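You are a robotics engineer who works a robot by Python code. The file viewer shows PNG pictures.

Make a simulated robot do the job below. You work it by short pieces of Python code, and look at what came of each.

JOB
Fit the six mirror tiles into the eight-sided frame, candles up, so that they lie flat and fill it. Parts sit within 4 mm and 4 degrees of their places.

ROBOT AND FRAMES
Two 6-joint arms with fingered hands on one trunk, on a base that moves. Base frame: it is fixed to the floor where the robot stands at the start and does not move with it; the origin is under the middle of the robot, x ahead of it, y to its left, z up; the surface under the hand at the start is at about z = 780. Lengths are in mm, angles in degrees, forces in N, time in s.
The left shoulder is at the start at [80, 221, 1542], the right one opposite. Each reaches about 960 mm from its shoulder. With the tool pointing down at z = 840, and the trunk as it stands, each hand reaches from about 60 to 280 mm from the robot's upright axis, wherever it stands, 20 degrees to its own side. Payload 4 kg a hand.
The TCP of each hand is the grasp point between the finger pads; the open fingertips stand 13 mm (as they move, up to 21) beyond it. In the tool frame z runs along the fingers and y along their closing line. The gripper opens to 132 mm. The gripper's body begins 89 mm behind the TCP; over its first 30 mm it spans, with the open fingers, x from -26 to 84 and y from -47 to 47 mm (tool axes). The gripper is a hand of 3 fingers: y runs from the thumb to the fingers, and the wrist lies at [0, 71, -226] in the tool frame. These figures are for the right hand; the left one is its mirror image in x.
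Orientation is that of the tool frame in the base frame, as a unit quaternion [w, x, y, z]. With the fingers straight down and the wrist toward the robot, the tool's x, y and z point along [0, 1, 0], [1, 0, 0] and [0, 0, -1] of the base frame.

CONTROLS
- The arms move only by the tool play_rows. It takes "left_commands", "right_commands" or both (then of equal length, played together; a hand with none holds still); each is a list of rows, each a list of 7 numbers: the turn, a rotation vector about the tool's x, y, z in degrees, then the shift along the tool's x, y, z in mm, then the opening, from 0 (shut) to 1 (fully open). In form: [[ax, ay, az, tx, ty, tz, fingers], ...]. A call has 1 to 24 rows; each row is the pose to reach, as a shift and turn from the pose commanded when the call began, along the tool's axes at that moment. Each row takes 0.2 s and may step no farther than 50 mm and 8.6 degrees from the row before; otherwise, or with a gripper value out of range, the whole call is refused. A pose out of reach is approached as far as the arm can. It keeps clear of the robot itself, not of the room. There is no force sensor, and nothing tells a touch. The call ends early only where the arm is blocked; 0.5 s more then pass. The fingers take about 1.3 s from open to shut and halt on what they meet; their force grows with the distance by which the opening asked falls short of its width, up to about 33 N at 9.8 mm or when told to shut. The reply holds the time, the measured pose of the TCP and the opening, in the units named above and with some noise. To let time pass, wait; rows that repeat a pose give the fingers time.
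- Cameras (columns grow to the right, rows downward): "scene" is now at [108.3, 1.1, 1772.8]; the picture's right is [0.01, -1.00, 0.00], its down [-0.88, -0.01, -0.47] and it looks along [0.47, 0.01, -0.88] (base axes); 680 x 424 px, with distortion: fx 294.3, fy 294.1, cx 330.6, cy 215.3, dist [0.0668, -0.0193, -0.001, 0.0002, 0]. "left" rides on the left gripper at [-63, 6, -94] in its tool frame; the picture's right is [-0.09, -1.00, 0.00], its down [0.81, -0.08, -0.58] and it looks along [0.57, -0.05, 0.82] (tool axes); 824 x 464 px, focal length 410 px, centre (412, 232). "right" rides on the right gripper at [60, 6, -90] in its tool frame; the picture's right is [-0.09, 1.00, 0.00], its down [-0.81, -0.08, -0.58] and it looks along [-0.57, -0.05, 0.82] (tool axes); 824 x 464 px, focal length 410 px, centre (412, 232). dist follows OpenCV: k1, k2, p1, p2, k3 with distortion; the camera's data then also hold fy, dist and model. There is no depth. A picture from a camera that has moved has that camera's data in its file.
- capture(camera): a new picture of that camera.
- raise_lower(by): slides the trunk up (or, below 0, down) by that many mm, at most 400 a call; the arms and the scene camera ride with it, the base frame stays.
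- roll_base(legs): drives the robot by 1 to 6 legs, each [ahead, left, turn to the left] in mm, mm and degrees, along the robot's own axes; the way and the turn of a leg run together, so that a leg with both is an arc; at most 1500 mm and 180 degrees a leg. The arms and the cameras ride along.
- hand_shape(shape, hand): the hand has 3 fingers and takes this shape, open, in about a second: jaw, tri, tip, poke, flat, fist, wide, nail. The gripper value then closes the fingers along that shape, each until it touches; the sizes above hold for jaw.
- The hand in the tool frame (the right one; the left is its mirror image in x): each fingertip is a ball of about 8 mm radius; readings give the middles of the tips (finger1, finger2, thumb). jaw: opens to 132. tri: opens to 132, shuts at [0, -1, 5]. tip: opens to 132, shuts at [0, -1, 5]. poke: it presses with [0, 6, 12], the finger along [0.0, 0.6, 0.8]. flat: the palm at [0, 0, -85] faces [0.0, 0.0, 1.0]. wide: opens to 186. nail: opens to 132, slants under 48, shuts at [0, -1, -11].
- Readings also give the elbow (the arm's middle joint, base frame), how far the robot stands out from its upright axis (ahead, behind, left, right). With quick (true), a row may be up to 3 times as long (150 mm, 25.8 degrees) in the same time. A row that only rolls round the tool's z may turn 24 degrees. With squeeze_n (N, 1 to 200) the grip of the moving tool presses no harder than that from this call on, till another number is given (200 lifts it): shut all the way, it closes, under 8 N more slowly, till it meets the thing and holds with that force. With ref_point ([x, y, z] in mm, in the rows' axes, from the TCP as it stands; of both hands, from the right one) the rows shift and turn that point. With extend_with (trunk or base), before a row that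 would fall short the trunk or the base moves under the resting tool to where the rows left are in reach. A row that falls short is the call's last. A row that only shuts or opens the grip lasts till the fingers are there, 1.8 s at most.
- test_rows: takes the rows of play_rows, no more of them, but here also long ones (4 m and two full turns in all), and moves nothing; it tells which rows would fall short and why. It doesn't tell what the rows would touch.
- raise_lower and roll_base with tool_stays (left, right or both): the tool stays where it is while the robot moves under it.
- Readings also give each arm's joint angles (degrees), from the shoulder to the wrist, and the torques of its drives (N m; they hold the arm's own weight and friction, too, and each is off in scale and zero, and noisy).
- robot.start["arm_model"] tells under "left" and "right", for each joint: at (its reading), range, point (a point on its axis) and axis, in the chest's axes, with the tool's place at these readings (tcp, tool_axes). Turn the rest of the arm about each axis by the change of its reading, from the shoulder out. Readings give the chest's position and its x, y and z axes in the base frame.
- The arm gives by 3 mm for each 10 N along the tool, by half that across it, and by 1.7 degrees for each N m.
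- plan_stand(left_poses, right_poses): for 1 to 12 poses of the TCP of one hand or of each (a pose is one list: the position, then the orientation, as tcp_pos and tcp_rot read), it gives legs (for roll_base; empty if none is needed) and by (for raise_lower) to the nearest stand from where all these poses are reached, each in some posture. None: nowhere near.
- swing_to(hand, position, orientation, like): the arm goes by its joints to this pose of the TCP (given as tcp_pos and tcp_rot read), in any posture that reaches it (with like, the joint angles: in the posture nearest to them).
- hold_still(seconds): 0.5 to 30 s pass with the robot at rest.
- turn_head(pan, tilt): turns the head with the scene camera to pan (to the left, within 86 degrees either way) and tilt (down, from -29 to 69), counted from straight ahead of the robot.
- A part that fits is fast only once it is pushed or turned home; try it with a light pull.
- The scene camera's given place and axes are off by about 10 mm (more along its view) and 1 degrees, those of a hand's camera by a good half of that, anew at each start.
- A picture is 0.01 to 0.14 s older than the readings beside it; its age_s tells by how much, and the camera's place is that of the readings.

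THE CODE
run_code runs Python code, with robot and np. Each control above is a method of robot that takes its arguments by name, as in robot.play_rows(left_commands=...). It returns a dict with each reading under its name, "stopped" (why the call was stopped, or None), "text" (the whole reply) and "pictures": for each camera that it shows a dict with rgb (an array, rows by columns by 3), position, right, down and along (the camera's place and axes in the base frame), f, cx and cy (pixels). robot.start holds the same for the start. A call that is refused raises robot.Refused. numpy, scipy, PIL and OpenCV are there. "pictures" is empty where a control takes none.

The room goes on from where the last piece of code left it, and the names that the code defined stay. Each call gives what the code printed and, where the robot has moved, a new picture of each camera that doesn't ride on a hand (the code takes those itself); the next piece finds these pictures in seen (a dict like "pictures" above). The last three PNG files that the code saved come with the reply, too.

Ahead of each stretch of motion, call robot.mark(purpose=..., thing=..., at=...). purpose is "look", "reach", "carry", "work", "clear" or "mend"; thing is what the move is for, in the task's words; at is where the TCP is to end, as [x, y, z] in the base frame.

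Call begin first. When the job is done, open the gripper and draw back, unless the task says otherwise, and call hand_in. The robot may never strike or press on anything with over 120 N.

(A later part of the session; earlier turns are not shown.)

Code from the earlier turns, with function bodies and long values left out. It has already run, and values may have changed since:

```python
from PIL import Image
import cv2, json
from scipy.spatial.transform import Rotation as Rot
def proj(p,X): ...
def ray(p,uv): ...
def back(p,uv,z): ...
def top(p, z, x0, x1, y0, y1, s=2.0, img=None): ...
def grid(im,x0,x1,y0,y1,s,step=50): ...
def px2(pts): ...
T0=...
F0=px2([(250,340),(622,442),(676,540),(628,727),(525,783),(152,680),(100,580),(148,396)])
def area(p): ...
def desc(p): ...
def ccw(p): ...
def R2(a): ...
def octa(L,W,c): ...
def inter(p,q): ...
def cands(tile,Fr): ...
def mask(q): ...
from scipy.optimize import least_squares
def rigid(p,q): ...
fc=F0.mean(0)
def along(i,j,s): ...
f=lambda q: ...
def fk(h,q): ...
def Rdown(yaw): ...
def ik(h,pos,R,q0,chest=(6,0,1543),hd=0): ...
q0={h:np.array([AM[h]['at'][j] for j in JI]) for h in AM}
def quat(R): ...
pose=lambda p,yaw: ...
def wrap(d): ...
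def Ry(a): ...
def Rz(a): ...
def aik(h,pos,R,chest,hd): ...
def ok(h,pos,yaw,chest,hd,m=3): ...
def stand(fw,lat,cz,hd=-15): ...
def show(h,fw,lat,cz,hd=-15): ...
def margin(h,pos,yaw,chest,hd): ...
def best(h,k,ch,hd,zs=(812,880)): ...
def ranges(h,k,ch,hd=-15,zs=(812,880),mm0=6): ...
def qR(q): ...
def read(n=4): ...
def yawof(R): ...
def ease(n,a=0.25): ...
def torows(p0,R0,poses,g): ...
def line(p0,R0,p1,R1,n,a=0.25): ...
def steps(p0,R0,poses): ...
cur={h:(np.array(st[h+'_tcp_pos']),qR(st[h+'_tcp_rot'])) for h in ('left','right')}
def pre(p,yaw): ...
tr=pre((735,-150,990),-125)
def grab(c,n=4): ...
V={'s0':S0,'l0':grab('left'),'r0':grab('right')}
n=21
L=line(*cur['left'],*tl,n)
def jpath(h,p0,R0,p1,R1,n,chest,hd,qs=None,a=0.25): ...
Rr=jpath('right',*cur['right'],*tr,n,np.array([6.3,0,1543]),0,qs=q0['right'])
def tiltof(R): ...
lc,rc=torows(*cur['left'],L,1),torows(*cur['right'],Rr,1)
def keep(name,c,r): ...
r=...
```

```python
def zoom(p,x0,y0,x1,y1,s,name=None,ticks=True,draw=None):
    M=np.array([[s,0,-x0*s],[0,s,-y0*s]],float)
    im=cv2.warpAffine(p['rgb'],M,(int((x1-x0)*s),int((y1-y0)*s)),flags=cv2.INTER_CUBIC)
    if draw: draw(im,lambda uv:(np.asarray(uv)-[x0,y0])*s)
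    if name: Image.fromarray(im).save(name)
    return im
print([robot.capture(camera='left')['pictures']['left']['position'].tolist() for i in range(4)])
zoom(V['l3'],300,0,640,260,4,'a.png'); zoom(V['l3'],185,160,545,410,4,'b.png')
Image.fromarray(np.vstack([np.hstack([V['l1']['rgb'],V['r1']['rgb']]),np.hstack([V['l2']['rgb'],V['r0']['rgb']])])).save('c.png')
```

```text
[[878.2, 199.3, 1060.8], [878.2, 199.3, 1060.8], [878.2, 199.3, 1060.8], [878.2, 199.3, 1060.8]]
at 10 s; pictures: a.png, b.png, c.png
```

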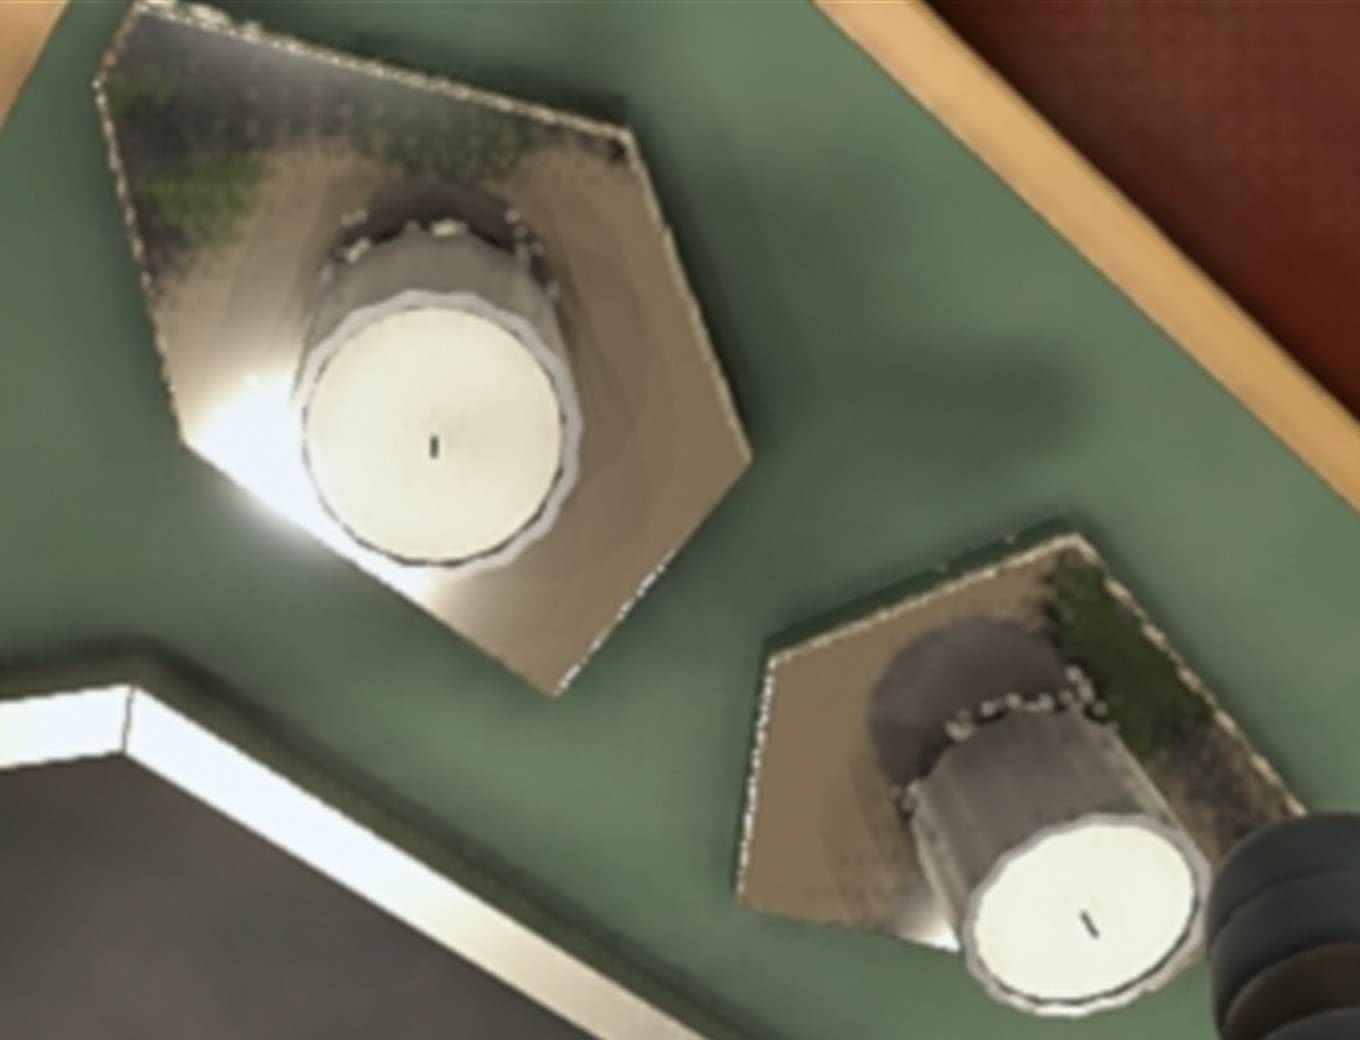

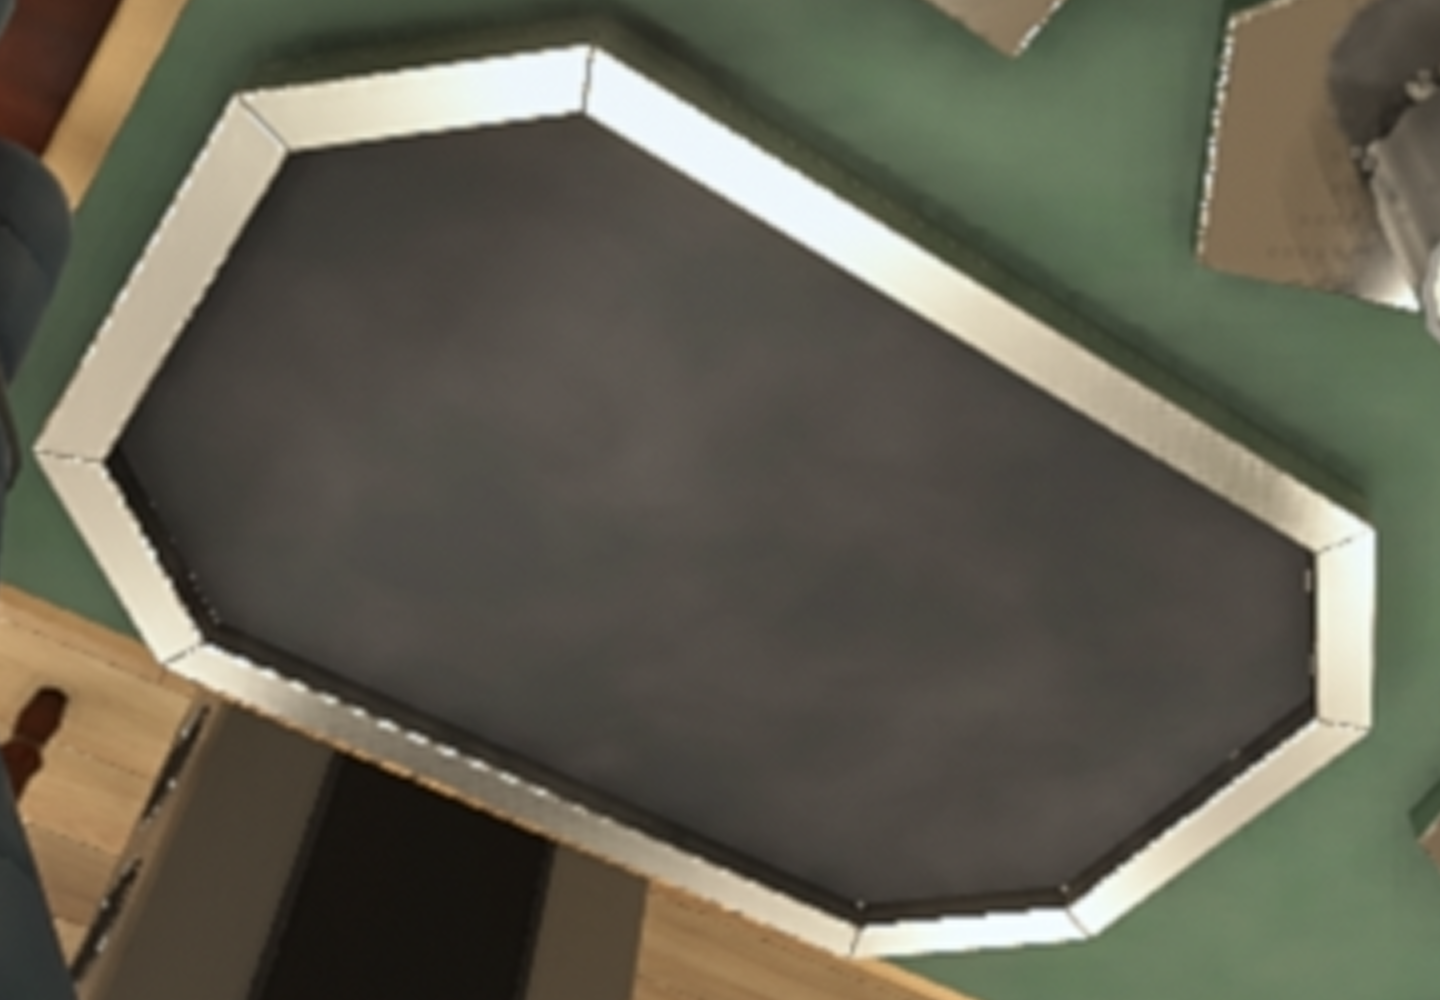

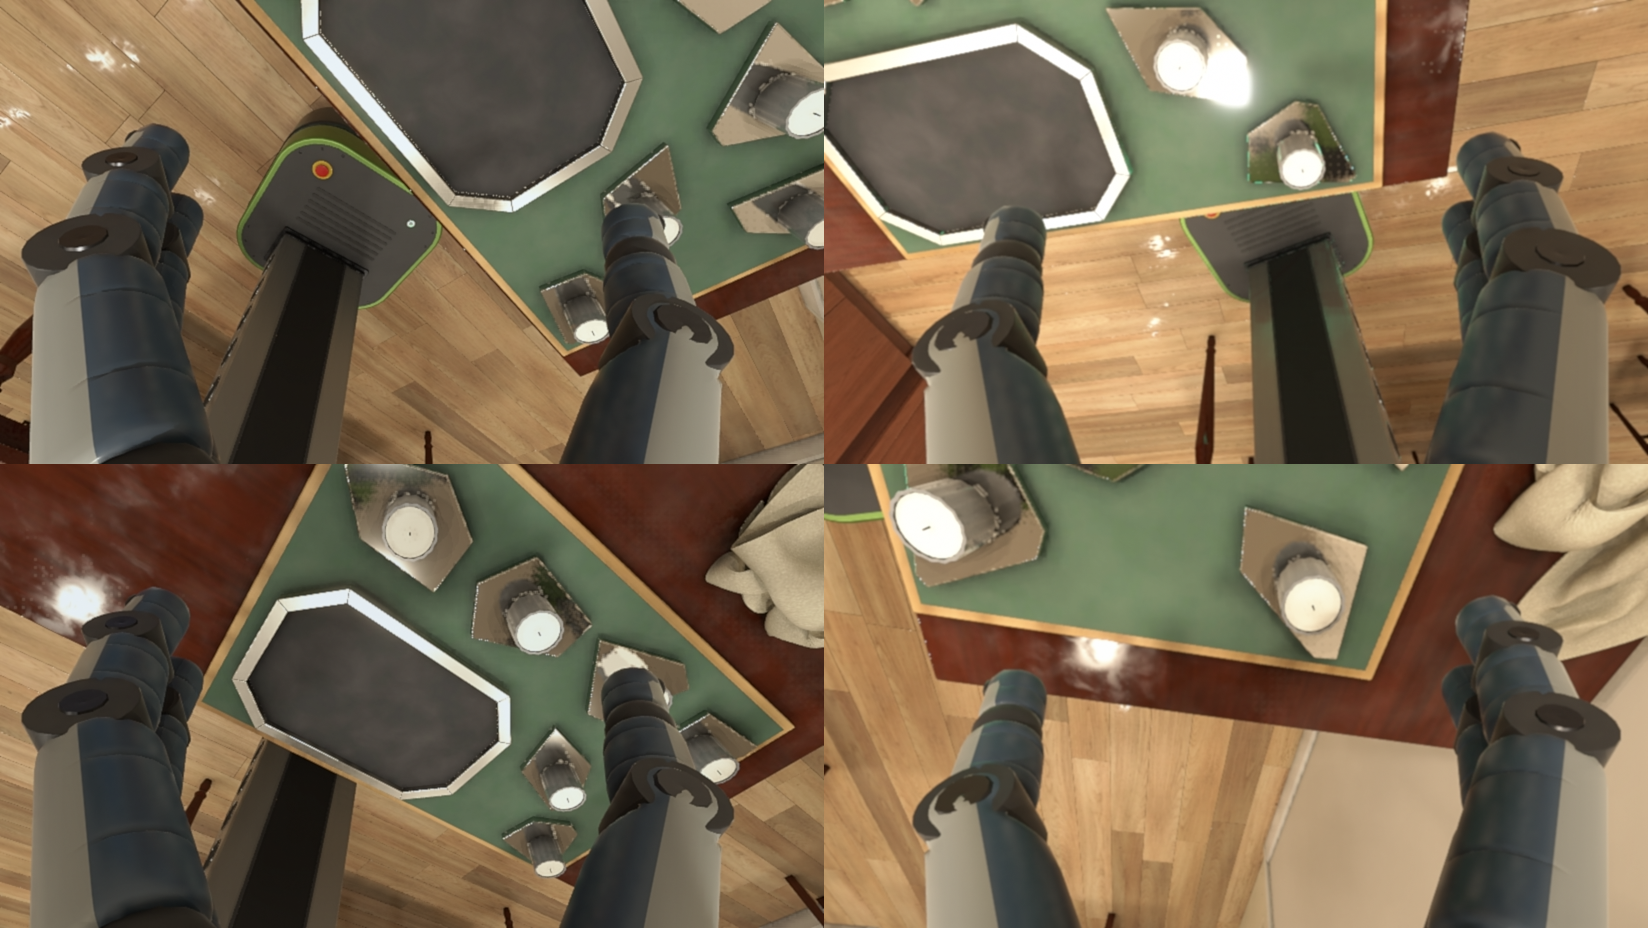

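```python
za=lambda X,Y:(300+X/4,Y/4); zb=lambda X,Y:(185+X/4,160+Y/4)
OB={'l3':dict(A0=za(95,80),A2=za(630,130),A3=za(753,460),A4=za(555,698),A5=za(183,440),B0=za(770,657),B1=za(1077,533),B4=za(737,905),
 i0=zb(584,112),i1=zb(1316,553),i2=zb(1317,718),i3=zb(1067,908),i4=zb(861,926),i5=zb(205,643),i6=zb(105,461),i7=zb(288,154),
 o0=zb(594,44),o1=zb(1376,530),o2=zb(1370,729),o3=zb(1092,937),o4=zb(850,957),o5=zb(165,665),o6=zb(33,452),o7=zb(239,94)),
'l2':dict(o0=(349,125),o1=(510,234),o2=(510,278),o3=(446,331),o5=(259,267),o6=(233,216),o7=(281,134),A3=(472,77),A4=(434,127),A5=(359,73),A2=(449,11),B0=(479,114),B1=(539,93),B4=(472,175),B2=(592,164)),
'l1':dict(o1=(642,79),o2=(614,149),o3=(513,212),o4=(449,207),o5=(303,39),B4=(720,33),C0=(775,22),C4=(712,127),C3=(722,144),E0=(666,144),D4=(731,207)),
'l0':dict(o0=(547,60),o7=(568,154),o6=(709,236),i0=(568,61),i7=(585,143),i6=(716,217),A0=(421,76),A1=(407,67),A5=(486,50)),
'r3':dict(o1=(313,236),o2=(387,255),o3=(433,328),o4=(412,365),o5=(264,407),C0=(272,122),C1=(354,19),C2=(409,18),C3=(407,151),C4=(385,165),D4=(508,122),E0=(395,204),E1=(487,182),E2=(539,211),E3=(543,249),B1=(143,158),B2=(247,126),B3=(280,173),F0=(553,311),F1=(548,271),F2=(594,236)),
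'r2':dict(o1=(331,186),o2=(390,204),o3=(429,272),o4=(411,308),o5=(284,349),C0=(299,86),C3=(408,112),C4=(391,123),D4=(490,85),E0=(397,158),E1=(471,139),E2=(516,163),E3=(521,197),B1=(192,116),B2=(277,90),B3=(303,130),B4=(257,191),F0=(530,256),F1=(525,219),F2=(566,185),F3=(584,184)),
'r1':dict(o1=(193,24),o2=(266,68),o3=(306,174),o4=(277,221),o5=(117,245),o6=(56,218),E0=(283,9),E1=(375,8),E2=(423,56),E4=(326,88),F0=(423,181),F1=(423,134),F2=(469,101),F3=(492,102),F4=(531,174),F5=(527,184)),
'r0':dict(D0=(544,82),D1=(513,194),D2=(491,194),D3=(416,104),D4=(421,43),F3=(221,66),F2=(204,36))}
def camR(p):
    R=np.stack([p['right'],p['down'],p['along']],1); u,_,vt=np.linalg.svd(R); return u@vt
def rv(v): return cv2.Rodrigues(np.radians(np.asarray(v,float)))[0]
def fixed(p,dc,dv=np.zeros(6)):
    R=camR(p); q=dict(p)
    R2_=rv(dv[3:])@R@rv(dc[3:]); q['position']=p['position']+R@dc[:3]+dv[:3]
    q['right'],q['down'],q['along']=R2_.T; return q
names=[k+str(i) for k in T0 for i in range(len(T0[k]))]+['i%d'%i for i in range(8)]+['o%d'%i for i in range(8)]
X0=np.vstack([T0[k] for k in T0]+[F0,fc+(F0-fc)*1.1]); ni={n:i for i,n in enumerate(names)}
vs=list(OB)
def unpack(x):
    dc={'left':x[:6],'right':x[6:12]}; zt,zf=x[12:14]; dv={v:x[14+6*i:20+6*i] for i,v in enumerate(vs)}
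    xy=x[14+6*len(vs):].reshape(-1,2); z=np.array([zf if n[0] in 'io' else zt for n in names]); return dc,dv,np.c_[xy,z]
def res(x,pr=False):
    dc,dv,X=unpack(x); o=[]
    for v in vs:
        c=fixed(V[v],dc[V[v]['cam']],dv[v]); e=proj(c,X[[ni[n] for n in OB[v]]])-np.array(list(OB[v].values()))
        o+= [e.ravel()/0.6,dv[v]/[.7,.7,.7,.12,.12,.12]]
        if pr: print(v,'rms %.2f'%np.sqrt((e**2).mean()),dv[v].round(2),[(n,d.round(1).tolist()) for n,d in zip(OB[v],e) if np.abs(d).max()>1.3])
    for c in dc: o.append(dc[c]/[4,4,4,.6,.6,.6])
    o.append((X[:,:2]-X0).ravel()/100)
    return np.concatenate(o)
x=np.r_[np.zeros(12),785,790,np.zeros(6*len(vs)),X0.ravel()]
s=least_squares(res,x,loss='soft_l1'); res(s.x,True); dc,dv,X=unpack(s.x); print(dc,s.x[12:14])
print(np.sqrt(np.diag(np.linalg.inv(s.jac.T@s.jac)))[:14].round(2))
T1={k:X[[ni[k+str(i)] for i in range(len(T0[k]))],:2] for k in T0}
for k in T1: print(k,desc(T1[k]))
Fi=X[-16:-8,:2];Fo=X[-8:,:2]; print(desc(Fi)); print(desc(Fo)); print(Fi.mean(0))
```

```text
l3 rms 0.50 [-0.44 -0.42  1.03 -0.06  0.23 -0.02] [('B4', [0.3, 1.8])]
l2 rms 1.73 [-0.02  0.21 -0.16  0.1  -0.03  0.02] [('o2', [1.6, 0.9]), ('o3', [6.0, -0.5]), ('o5', [-2.7, -2.4]), ('o7', [-2.2, 0.9]), ('A5', [1.9, 0.5]), ('B0', [-1.1, 4.2]), ('B2', [-0.2, -2.1])]
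l1 rms 22.22 [ 0.46  1.19 -0.61  0.1  -0.15 -0.05] [('B4', [-83.5, -62.3]), ('C4', [-0.9, 2.1]), ('E0', [1.4, 1.1])]
l0 rms 0.52 [-0.34  0.11 -0.06  0.01  0.07  0.09] [('A5', [-0.9, 1.5])]
r3 rms 0.88 [ 0.08 -0.27  0.38  0.05  0.04 -0.04] [('o1', [2.0, 0.2]), ('o5', [3.8, 0.3]), ('D4', [2.0, -0.6]), ('B1', [-0.4, -1.4])]
r2 rms 0.82 [-0.15 -0.21 -0.33 -0.11  0.04  0.  ] [('C4', [-1.8, -0.2]), ('F2', [-3.1, 2.0])]
r1 rms 0.74 [ 0.55  0.37 -0.1  -0.   -0.24 -0.2 ] [('o3', [-0.4, 1.7]), ('o4', [2.3, -1.2]), ('F0', [0.1, 1.3])]
r0 rms 6.44 [-0.05 -0.55  0.17 -0.1   0.04  2.55] [('D4', [-0.0, -18.0]), ('F3', [-14.8, 0.9]), ('F2', [6.2, 0.4])]
{'left': array([ 1.07175182, -2.1427525 , -8.25923014,  0.14709607,  0.23115896,
       -0.18824937]), 'right': array([ -5.25257061,   0.2130392 , -11.23421091,  -0.40025752,
        -0.42262786,   0.49805421])} [796.63798172 801.18201874]
[1.58 3.13 3.31 0.21 0.23 0.24 1.46 3.12 3.57 0.22 0.24 0.25 4.07 4.11]
A <135> 14.6 <112> 73.6 <130> 55.4 <120> 54.3 <89> 79.4 <135> 54.8  area -7141
B <114> 54.8 <110> 91.1 <98> 42.7 <115> 90.3 <103> 56.7  area -7327
C <69> 95.7 <135> 35.6 <88> 92.5 <124> 21.2 <124> 89.5  area -6652
D <107> 90.5 <96> 18.2 <130> 97.2 <137> 51.5 <71> 93.5  area -6902
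E <67> 77.8 <135> 55.1 <134> 42.4 <81> 90.2 <123> 71.0  area -6678
F <92> 54.6 <125> 53.3 <143> 20.9 <124> 90.8 <136> 12.1 <100> 111.0  area -7296
<135> 188.5 <135> 56.0 <135> 95.5 <135> 56.4 <135> 188.3 <134> 56.1 <136> 95.6 <134> 56.5  area -43754
<135> 200.2 <136> 65.1 <134> 108.1 <135> 66.9 <134> 199.4 <136> 66.3 <135> 107.9 <135> 66.0  area -54653
[615.18421281 136.32879189]
at 10 s; pictures: none, as the robot has not moved
```

```python
OB['l1']['B3']=OB['l1'].pop('B4')
for n in ('o3','o5','o7','B0'): OB['l2'].pop(n)
OB['r3'].pop('o5')
s=least_squares(res,x,x_scale='jac'); print(s.status,s.nfev); res(s.x,True); dc,dv,X=unpack(s.x); print(dc,s.x[12:14])
T1={k:X[[ni[k+str(i)] for i in range(len(T0[k]))],:2] for k in T0}
for k in T1: print(k,desc(T1[k]))
def pl(im,f,uv,col,closed=True):
    cv2.polylines(im,[np.round(f(uv)*16).astype(np.int32)],closed,col,1,cv2.LINE_AA,4)
def ov(v):
    c=fixed(V[v],dc[V[v]['cam']],dv[v])
    def d(im,f):
        for k in list(T0)+['i','o']:
            pl(im,f,proj(c,X[[i for i,n in enumerate(names) if n[0]==k]]),(255,0,0))
    return d
zoom(V['r0'],0,0,700,240,2,'a.png',draw=ov('r0')); zoom(V['r3'],0,0,700,420,2,'b.png',draw=ov('r3'));zoom(V['r1'],0,0,700,260,2,'c.png',draw=ov('r1'))
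```

```text
3 9
l3 rms 0.45 [-0.74 -0.29  1.3  -0.01  0.1   0.02] []
l2 rms 0.73 [ 0.46  0.32 -0.38  0.11 -0.02  0.09] [('o2', [1.3, 1.0]), ('A5', [1.4, 0.6]), ('B2', [-0.1, -1.3])]
l1 rms 0.87 [ 0.32  0.78 -0.8   0.06 -0.11 -0.2 ] [('o4', [-0.2, -1.6]), ('C4', [-0.9, 1.7]), ('D4', [1.7, 0.5])]
l0 rms 0.45 [-0.57  0.19 -0.28  0.01  0.11  0.13] []
r3 rms 1.26 [ 0.19 -0.75  1.34 -0.03  0.12 -0.57] [('o1', [1.7, 0.7]), ('o2', [-1.4, 0.7]), ('D4', [5.0, -2.9]), ('E1', [-1.6, 1.0]), ('F2', [-1.1, 3.3])]
r2 rms 1.43 [-0.3  -0.75 -0.47 -0.15  0.08 -0.4 ] [('o5', [1.4, 0.3]), ('C4', [-1.5, -0.5]), ('D4', [3.6, -1.2]), ('F2', [-3.2, 4.9]), ('F3', [-4.0, -2.7])]
r1 rms 1.28 [ 0.6   1.16 -1.32 -0.07 -0.19 -0.32] [('o3', [-0.4, 1.5]), ('o4', [1.8, -0.9]), ('F2', [-0.1, 4.1]), ('F3', [-3.2, -3.2])]
r0 rms 3.38 [ 0.03 -0.67  0.61 -0.17  0.29  1.28] [('D4', [-0.1, -8.1]), ('F3', [-5.3, 4.3]), ('F2', [5.2, 4.6])]
{'left': array([ 1.19939803, -3.25863676, -8.01417139,  0.02107621,  0.32629641,
       -0.26631658]), 'right': array([-0.05360652, -4.19546883, -9.46581903, -0.66878041, -0.7853988 ,
       -0.05694966])} [794.09020152 799.22894351]
A <135> 14.5 <111> 74.4 <130> 55.7 <120> 54.6 <89> 80.0 <135> 55.3  area -7247
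B <115> 56.0 <110> 92.3 <99> 42.5 <114> 92.2 <103> 55.6  area -7430
C <68> 96.4 <135> 35.6 <88> 92.6 <124> 21.3 <125> 89.7  area -6685
D <104> 90.4 <96> 18.0 <129> 96.9 <136> 45.7 <75> 90.7  area -6595
E <67> 77.8 <135> 54.8 <134> 42.3 <81> 90.3 <122> 70.8  area -6676
F <91> 54.2 <123> 50.9 <165> 19.0 <105> 94.0 <135> 12.0 <100> 110.0  area -7082
at 10 s; pictures: a.png, b.png, c.png
```

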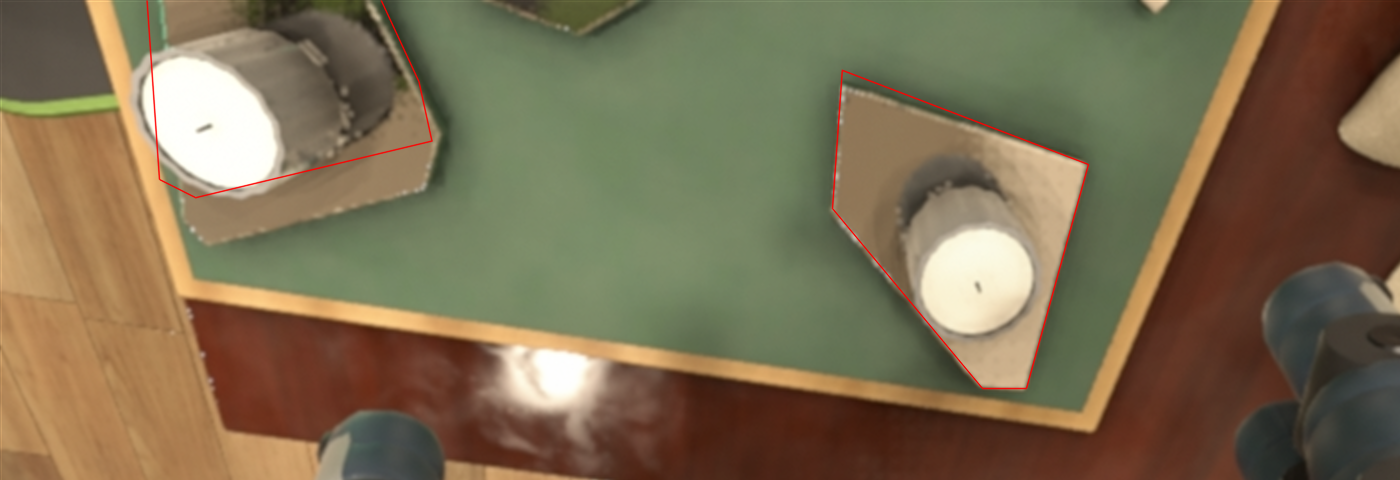

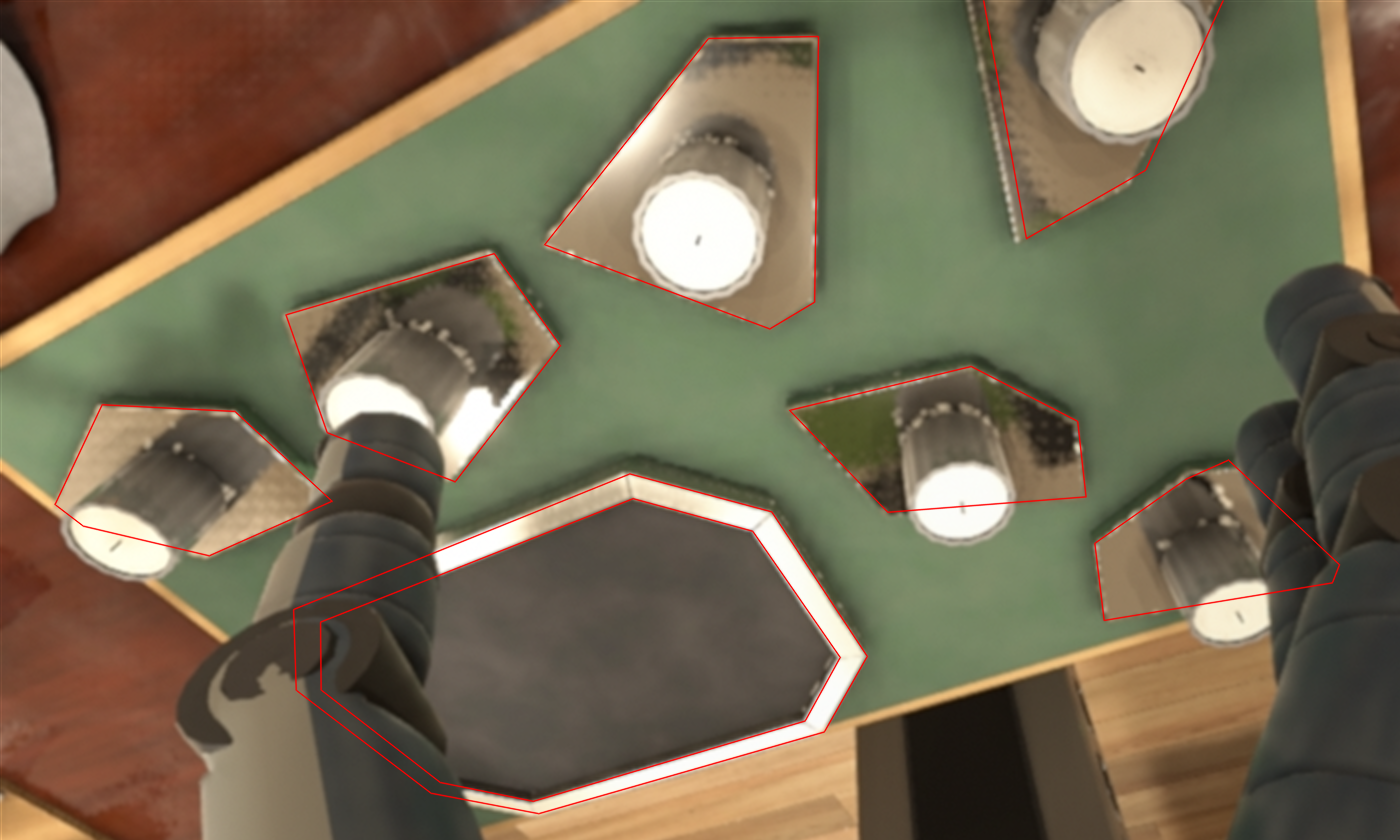

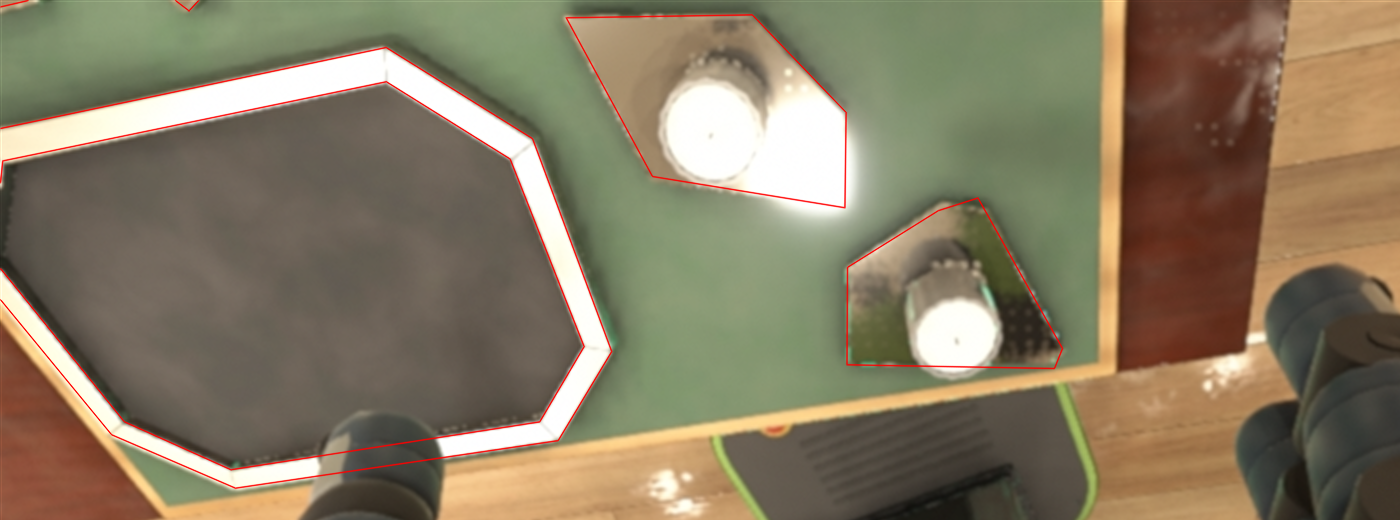

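```python
OB['r0'].update(F2=(219,67),F3=(213,95),F4=(104,122),F5=(92,107))
s=least_squares(res,x,x_scale='jac'); res(s.x,True); dc,dv,X=unpack(s.x); print(dc,s.x[12:14])
T1={k:X[[ni[k+str(i)] for i in range(len(T0[k]))],:2] for k in T0}
for k in T1: print(k,desc(T1[k]))
Fi=X[-16:-8,:2];Fo=X[-8:,:2]
cam={v:fixed(V[v],dc[V[v]['cam']],dv[v]) for v in vs}
def tri(obs):
    A=np.zeros((3,3));b=np.zeros(3)
    for c,uv in obs:
        d=ray(c,uv)[0]; d/=np.linalg.norm(d); M=np.eye(3)-np.outer(d,d); A+=M; b+=M@c['position']
    p=np.linalg.solve(A,b); return p,[(proj(c,p)-uv).round(1).tolist() for c,uv in obs]
W={'A':dict(l3=(408.5,109),l2=(409,68),r3=(59,271),r2=(125,211)),'B':dict(l3=(571,228),l2=(538,167),r2=(233,155)),
'C':dict(r3=(350,117),r2=(363,77)),'D':dict(r0=(488,141),r3=(568,33),r2=(528,10),l2=(717,306)),'E':dict(r3=(481,251),r2=(467,191),r1=(355,65),l2=(568,333)),'F':dict(r0=(105,63),r1=(478,168),r2=(583,242),r3=(618,306))}
cand={}
for k in W:
    p,e=tri([(cam[v],uv) for v,uv in W[k].items()]); cand[k]=p; print(k,p.round(1),e)
for nm,o in dict(K0=dict(l0=(346,48),r2=(30,153)),K1=dict(r0=(548,215),l2=(795,264)),K2=dict(r0=(94,149),r1=(558,186),l1=(563,356)),K3=dict(l0=(771,303),r1=(81,259),r2=(255,363))).items():
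    print(nm,tri([(cam[v],uv) for v,uv in o.items()]))
```

```text
l3 rms 0.42 [-0.5  -0.22  1.07 -0.06  0.08  0.01] []
l2 rms 0.74 [ 0.57  0.26 -0.37  0.08 -0.04  0.1 ] [('A5', [1.4, 0.7]), ('B2', [-0.1, -1.4])]
l1 rms 0.83 [-0.12  0.17 -0.68  0.04 -0.05 -0.23] [('C4', [-0.8, 2.0])]
l0 rms 0.46 [-0.27 -0.19 -0.17 -0.05  0.04  0.12] []
r3 rms 0.64 [ 0.56 -0.34  0.41  0.05  0.03 -0.08] [('o1', [1.7, 0.4]), ('o2', [-1.3, 0.4]), ('F2', [1.4, -0.3])]
r2 rms 0.69 [ 0.16 -0.21  0.04 -0.07  0.07  0.02] [('C4', [-1.8, -0.5]), ('F2', [-1.8, 1.2])]
r1 rms 0.94 [-0.58  0.41 -0.5  -0.03 -0.05 -0.08] [('o4', [1.8, -1.3]), ('F2', [1.6, -0.1]), ('F5', [-2.9, -1.7])]
r0 rms 0.77 [0.19 0.11 0.19 0.   0.1  0.11] [('F5', [-1.4, 2.3])]
{'left': array([ 3.38560923, -6.31907098, -4.80091011,  0.08686814,  0.31924338,
       -0.3227692 ]), 'right': array([ 0.13802924, -5.99851368, -9.83018705, -0.21485684, -0.669407  ,
        0.43827754])} [788.63256268 793.24831741]
A <135> 14.4 <112> 74.6 <129> 55.9 <120> 54.8 <89> 80.2 <135> 55.4  area -7281
B <115> 56.2 <110> 92.5 <99> 42.8 <114> 92.4 <103> 55.8  area -7484
C <69> 96.9 <135> 36.0 <88> 93.4 <124> 21.4 <125> 90.3  area -6786
D <100> 91.1 <96> 18.3 <130> 97.8 <136> 41.0 <78> 90.7  area -6513
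E <67> 78.6 <135> 55.5 <134> 42.6 <81> 90.8 <123> 71.5  area -6779
F <91> 54.5 <125> 55.1 <138> 21.3 <129> 90.6 <111> 11.2 <126> 108.3  area -7257
A [812.5 172.3 827.5] [[-0.8, 0.6], [0.5, 0.3], [2.8, -0.6], [-2.6, -0.0]]
B [775.   36.6 825.6] [[-0.5, -1.0], [0.8, 0.4], [0.1, 0.5]]
C [ 746.9 -107.2  832.3] [[-0.2, -0.1], [0.1, 0.0]]
D [ 698.9 -236.3  827.8] [[0.4, -0.4], [-1.6, -0.3], [1.5, 0.0], [-0.1, 0.2]]
E [ 601.6 -106.4  827.4] [[-0.5, -1.6], [0.5, 1.3], [-0.3, -0.7], [-0.2, 0.4]]
F [ 471.  -163.3  828. ] [[1.0, -1.2], [-0.6, -0.2], [0.5, 1.3], [1.1, -1.0]]
K0 (array([915.68668048, 229.81346361, 776.93233601]), [[-0.3, 0.1], [0.4, 0.0]])
K1 (array([ 758.75761906, -332.57319321,  780.41240328]), [[0.5, 0.4], [-0.6, -0.0]])
K2 (array([ 382.38962449, -234.14280865,  773.79964602]), [[-3.4, -0.7], [1.2, -0.2], [0.6, -1.3]])
K3 (array([545.57805693, 331.08146139, 781.07762752]), [[-2.4, -0.5], [-0.3, -0.2], [1.0, 0.5]])
at 10 s; pictures: none, as the robot has not moved
```

```python
from scipy.ndimage import map_coordinates, gaussian_filter1d
FM={}
for h,polys in dict(left=[[(0,464),(15,250),(80,150),(125,125),(165,118),(195,145),(195,190),(210,215),(190,340),(230,464)],[(555,464),(595,345),(597,215),(630,197),(668,210),(700,295),(742,345),(728,464)]],
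   right=[[(95,464),(82,350),(122,295),(158,212),(190,199),(228,217),(228,345),(265,464)],[(595,464),(630,340),(612,215),(630,195),(627,150),(660,125),(695,132),(745,165),(804,265),(790,464)]]).items():
    m=np.zeros((464,824),np.uint8); [cv2.fillPoly(m,[np.array(p,np.int32)],1) for p in polys]; FM[h]=m
th=np.linspace(0,2*np.pi,40,endpoint=False); circ=np.c_[np.cos(th),np.sin(th)]
def cmask(c,cands,zlo,zhi,rad=21,extra=None):
    m=np.zeros((464,824),np.uint8)
    for xy in cands:
        Xs=np.vstack([np.c_[xy[:2]+circ*rad,np.full(40,z)] for z in (zlo,zhi)])
        if ((Xs-c['position'])@c['along']).min()<20: continue
        cv2.fillConvexPoly(m,cv2.convexHull(np.round(proj(c,Xs)).astype(np.int32)),1)
    return cv2.dilate(m,np.ones((3,3),np.uint8))
def samp(img,uv): return np.stack([map_coordinates(img[...,i].astype(np.float32),[uv[...,1],uv[...,0]],order=1,mode='nearest') for i in range(3)],-1)
def cross(f,t,lev):
    i=np.argmax(f>lev)
    if i==0: return None
    return t[i-1]+(lev-f[i-1])/(f[i]-f[i-1])*(t[i]-t[i-1])
def edge(p,c,A,B,kind,mask,Wd=4,inside=None):
    # A,B 3D; inside: 3D point on the object's side. returns two image points on the edge
    if min((A-c['position'])@c['along'],(B-c['position'])@c['along'])<30: return None
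    a,b=proj(c,A),proj(c,B); L=np.linalg.norm(b-a)
    if L<9: return None
    d=(b-a)/L; n=np.array([-d[1],d[0]])
    if (proj(c,inside)-a)@n<0: n=-n
    ss=np.arange(3,L-3,1.); t=np.arange(-Wd,Wd+.01,.25)
    uv=a+ss[:,None,None]*d+t[None,:,None]*n
    good=((uv>[1,1])&(uv<[822,462])).all((1,2))
    ij=np.clip(np.round(uv).astype(int),0,[823,463]); good&=~mask[ij[...,1],ij[...,0]].any(1)
    if good.sum()<6: return None
    uv=uv[good]; ss=ss[good]; col=samp(p['rgb'],uv)
    S=[];Tt=[]
    for j in range(0,len(ss)-3,3):
        if ss[j+3]-ss[j]>3.5: continue
        cc=col[j:j+4].mean(0); o=cc[:4].mean(0)
        if kind=='green':
            if not(o[1]>1.06*o[0] and o[1]>1.06*o[2]): continue
            f=cc[:,0]-o[0]/o[1]*cc[:,1]
            if cc.max()>250: continue
            # first peak from the outside
            i0=np.argmax(f>max(7,0.3*f.max()))
            if i0==0: continue
            pk=f[i0:i0+7].max(); r_=cross(f,t,pk/2)
        else:
            f=cc.mean(1); lo=f[:8].min(); i0=np.argmax(f>lo+0.3*(f.max()-lo))
            if f.max()-lo<25 or i0==0: continue
            lo=f[max(0,i0-10):i0].min(); pk=f[i0:i0+9].max(); r_=cross(f,t,(lo+pk)/2)
        if r_ is None: continue
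        S.append(ss[j]+1.5);Tt.append(r_)
    if len(S)<3: return None
    S=np.array(S);Tt=np.array(Tt); w=np.abs(Tt-np.median(Tt))<1.5
    for it in range(3):
        if w.sum()<3: return None
        k=np.polyfit(S[w],Tt[w],1); e=Tt-np.polyval(k,S); w=np.abs(e)<max(0.4,2.5*1.48*np.median(np.abs(e[w])))
    if w.sum()<3: return None
    m,sd=S[w].mean(),S[w].std(); pts=np.array([a+x*d+np.polyval(k,x)*n for x in (m-sd,m+sd)])
    return pts,n,np.hypot(0.25,1.5*max(e[w].std(),0.3)/np.sqrt(w.sum()))
def disc(p,c,cen,rad,mask,Wd=4):
    if (cen-c['position'])@c['along']<30: return None
    uv0=proj(c,np.c_[cen[:2]+circ*rad,np.full(40,cen[2])]); tg=np.roll(uv0,-1,0)-np.roll(uv0,1,0); n=np.c_[-tg[:,1],tg[:,0]]; n/=np.linalg.norm(n,axis=1)[:,None]
    n*=np.sign(((proj(c,cen)-uv0)*n).sum(1))[:,None]
    t=np.arange(-Wd,Wd+.01,.25); out=[]
    for u,nn in zip(uv0,n):
        uv=u+t[:,None]*nn
        if not((uv>[1,1])&(uv<[822,462])).all(): continue
        ij=np.round(uv).astype(int)
        if mask[ij[:,1],ij[:,0]].any(): continue
        f=samp(p['rgb'],uv).mean(1)[::-1]; hi=f[:4].mean()
        if hi<170 or hi-f.min()<35: continue
        i0=np.argmax(f<hi-25); lo=f[i0:i0+7].min(); r_=cross(-f,t[::-1],-(hi+lo)/2)
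        if r_ is not None: out.append(u+r_*nn)
    return np.array(out) if len(out)>=14 else None
def frame_pts(fp,off=0):
    cx,cy,a,Lx,Wy,ch=fp[:6]; A,Bq=Lx/2+off,Wy/2+off; c=ch+off*(2-np.sqrt(2))
    loc=np.array([[-A+c,Bq],[A-c,Bq],[A,Bq-c],[A,-Bq+c],[A-c,-Bq],[-A+c,-Bq],[-A,-Bq+c],[-A,Bq-c]])
    return loc@R2(np.radians(a)).T+[cx,cy]
def board_pts(bp):
    cx,cy,a,Lx,Wy=bp[:5]; return np.array([[-1,1],[1,1],[1,-1],[-1,-1]])*[Lx/2,Wy/2]@R2(np.radians(a)).T+[cx,cy]
Mo=dict(dcl=dc['left'].copy(),dcr=dc['right'].copy(),z=np.array([788.6,793.2,827.8,780.]),fp=np.array([*Fi.mean(0),-105.3,270,176,40.3,12.3]),bp=np.array([650.5,-1.5,-105.5,570,374]),rw=np.array([16.5]),bias=np.zeros(6))
for k in T1: Mo['t'+k]=T1[k].copy(); Mo['c'+k]=cand[k][:2].copy()
for v in vs: Mo['v'+v]=dv[v].copy()
a_,t_=rigid(frame_pts(np.r_[0,0,0,Mo['fp'][3:]]),Fi); Mo['fp'][:3]=[*t_,np.degrees(a_)]; print(Mo['fp'],(frame_pts(Mo['fp'])-Fi).round(1).tolist()); Mo['bp'][2]=Mo['fp'][2]
def getcam(M,v): return fixed(V[v],M['dcl' if V[v]['cam']=='left' else 'dcr'],M.get('v'+v,np.zeros(6)))
def z3(p,z): return np.c_[p,np.full(len(p),z)]
def poly(M,o):
    if o=='i': return z3(frame_pts(M['fp']),M['z'][1])
    if o=='o': return z3(frame_pts(M['fp'],M['fp'][6]),M['z'][1])
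    if o=='K': return z3(board_pts(M['bp']),M['z'][3])
    return z3(M['t'+o],M['z'][0])
def overlay(M,v,objs='ABCDEFioK'):
    c=getcam(M,v)
    def d(im,f):
        for o in objs:
            Pn=poly(M,o)
            for A,B in zip(Pn,np.roll(Pn,-1,0)):
                Xs=A+(B-A)*np.linspace(0,1,12)[:,None]; Xs=Xs[(Xs-c['position'])@c['along']>40]
                if len(Xs)>1: pl(im,f,proj(c,Xs),(255,0,0),False)
            if 'c'+o in M and (np.r_[M['c'+o],M['z'][2]]-c['position'])@c['along']>40: pl(im,f,proj(c,z3(M['c'+o]+circ*M['rw'][0],M['z'][2])),(0,80,255))
    return d
zoom(V['l3'],150,0,824,464,2,'a.png',draw=overlay(Mo,'l3'));zoom(V['r2'],0,0,700,400,2,'b.png',draw=overlay(Mo,'r2'))
```

```text
[ 615.49990241  133.31077383 -105.5475194   270.          176.
   40.3          12.3       ] [[-0.5, -0.3], [0.1, 0.5], [-0.3, 0.2], [0.5, 0.1], [0.1, 0.1], [0.3, -0.4], [0.4, 0.2], [-0.5, -0.4]]
at 10 s; pictures: a.png, b.png
```

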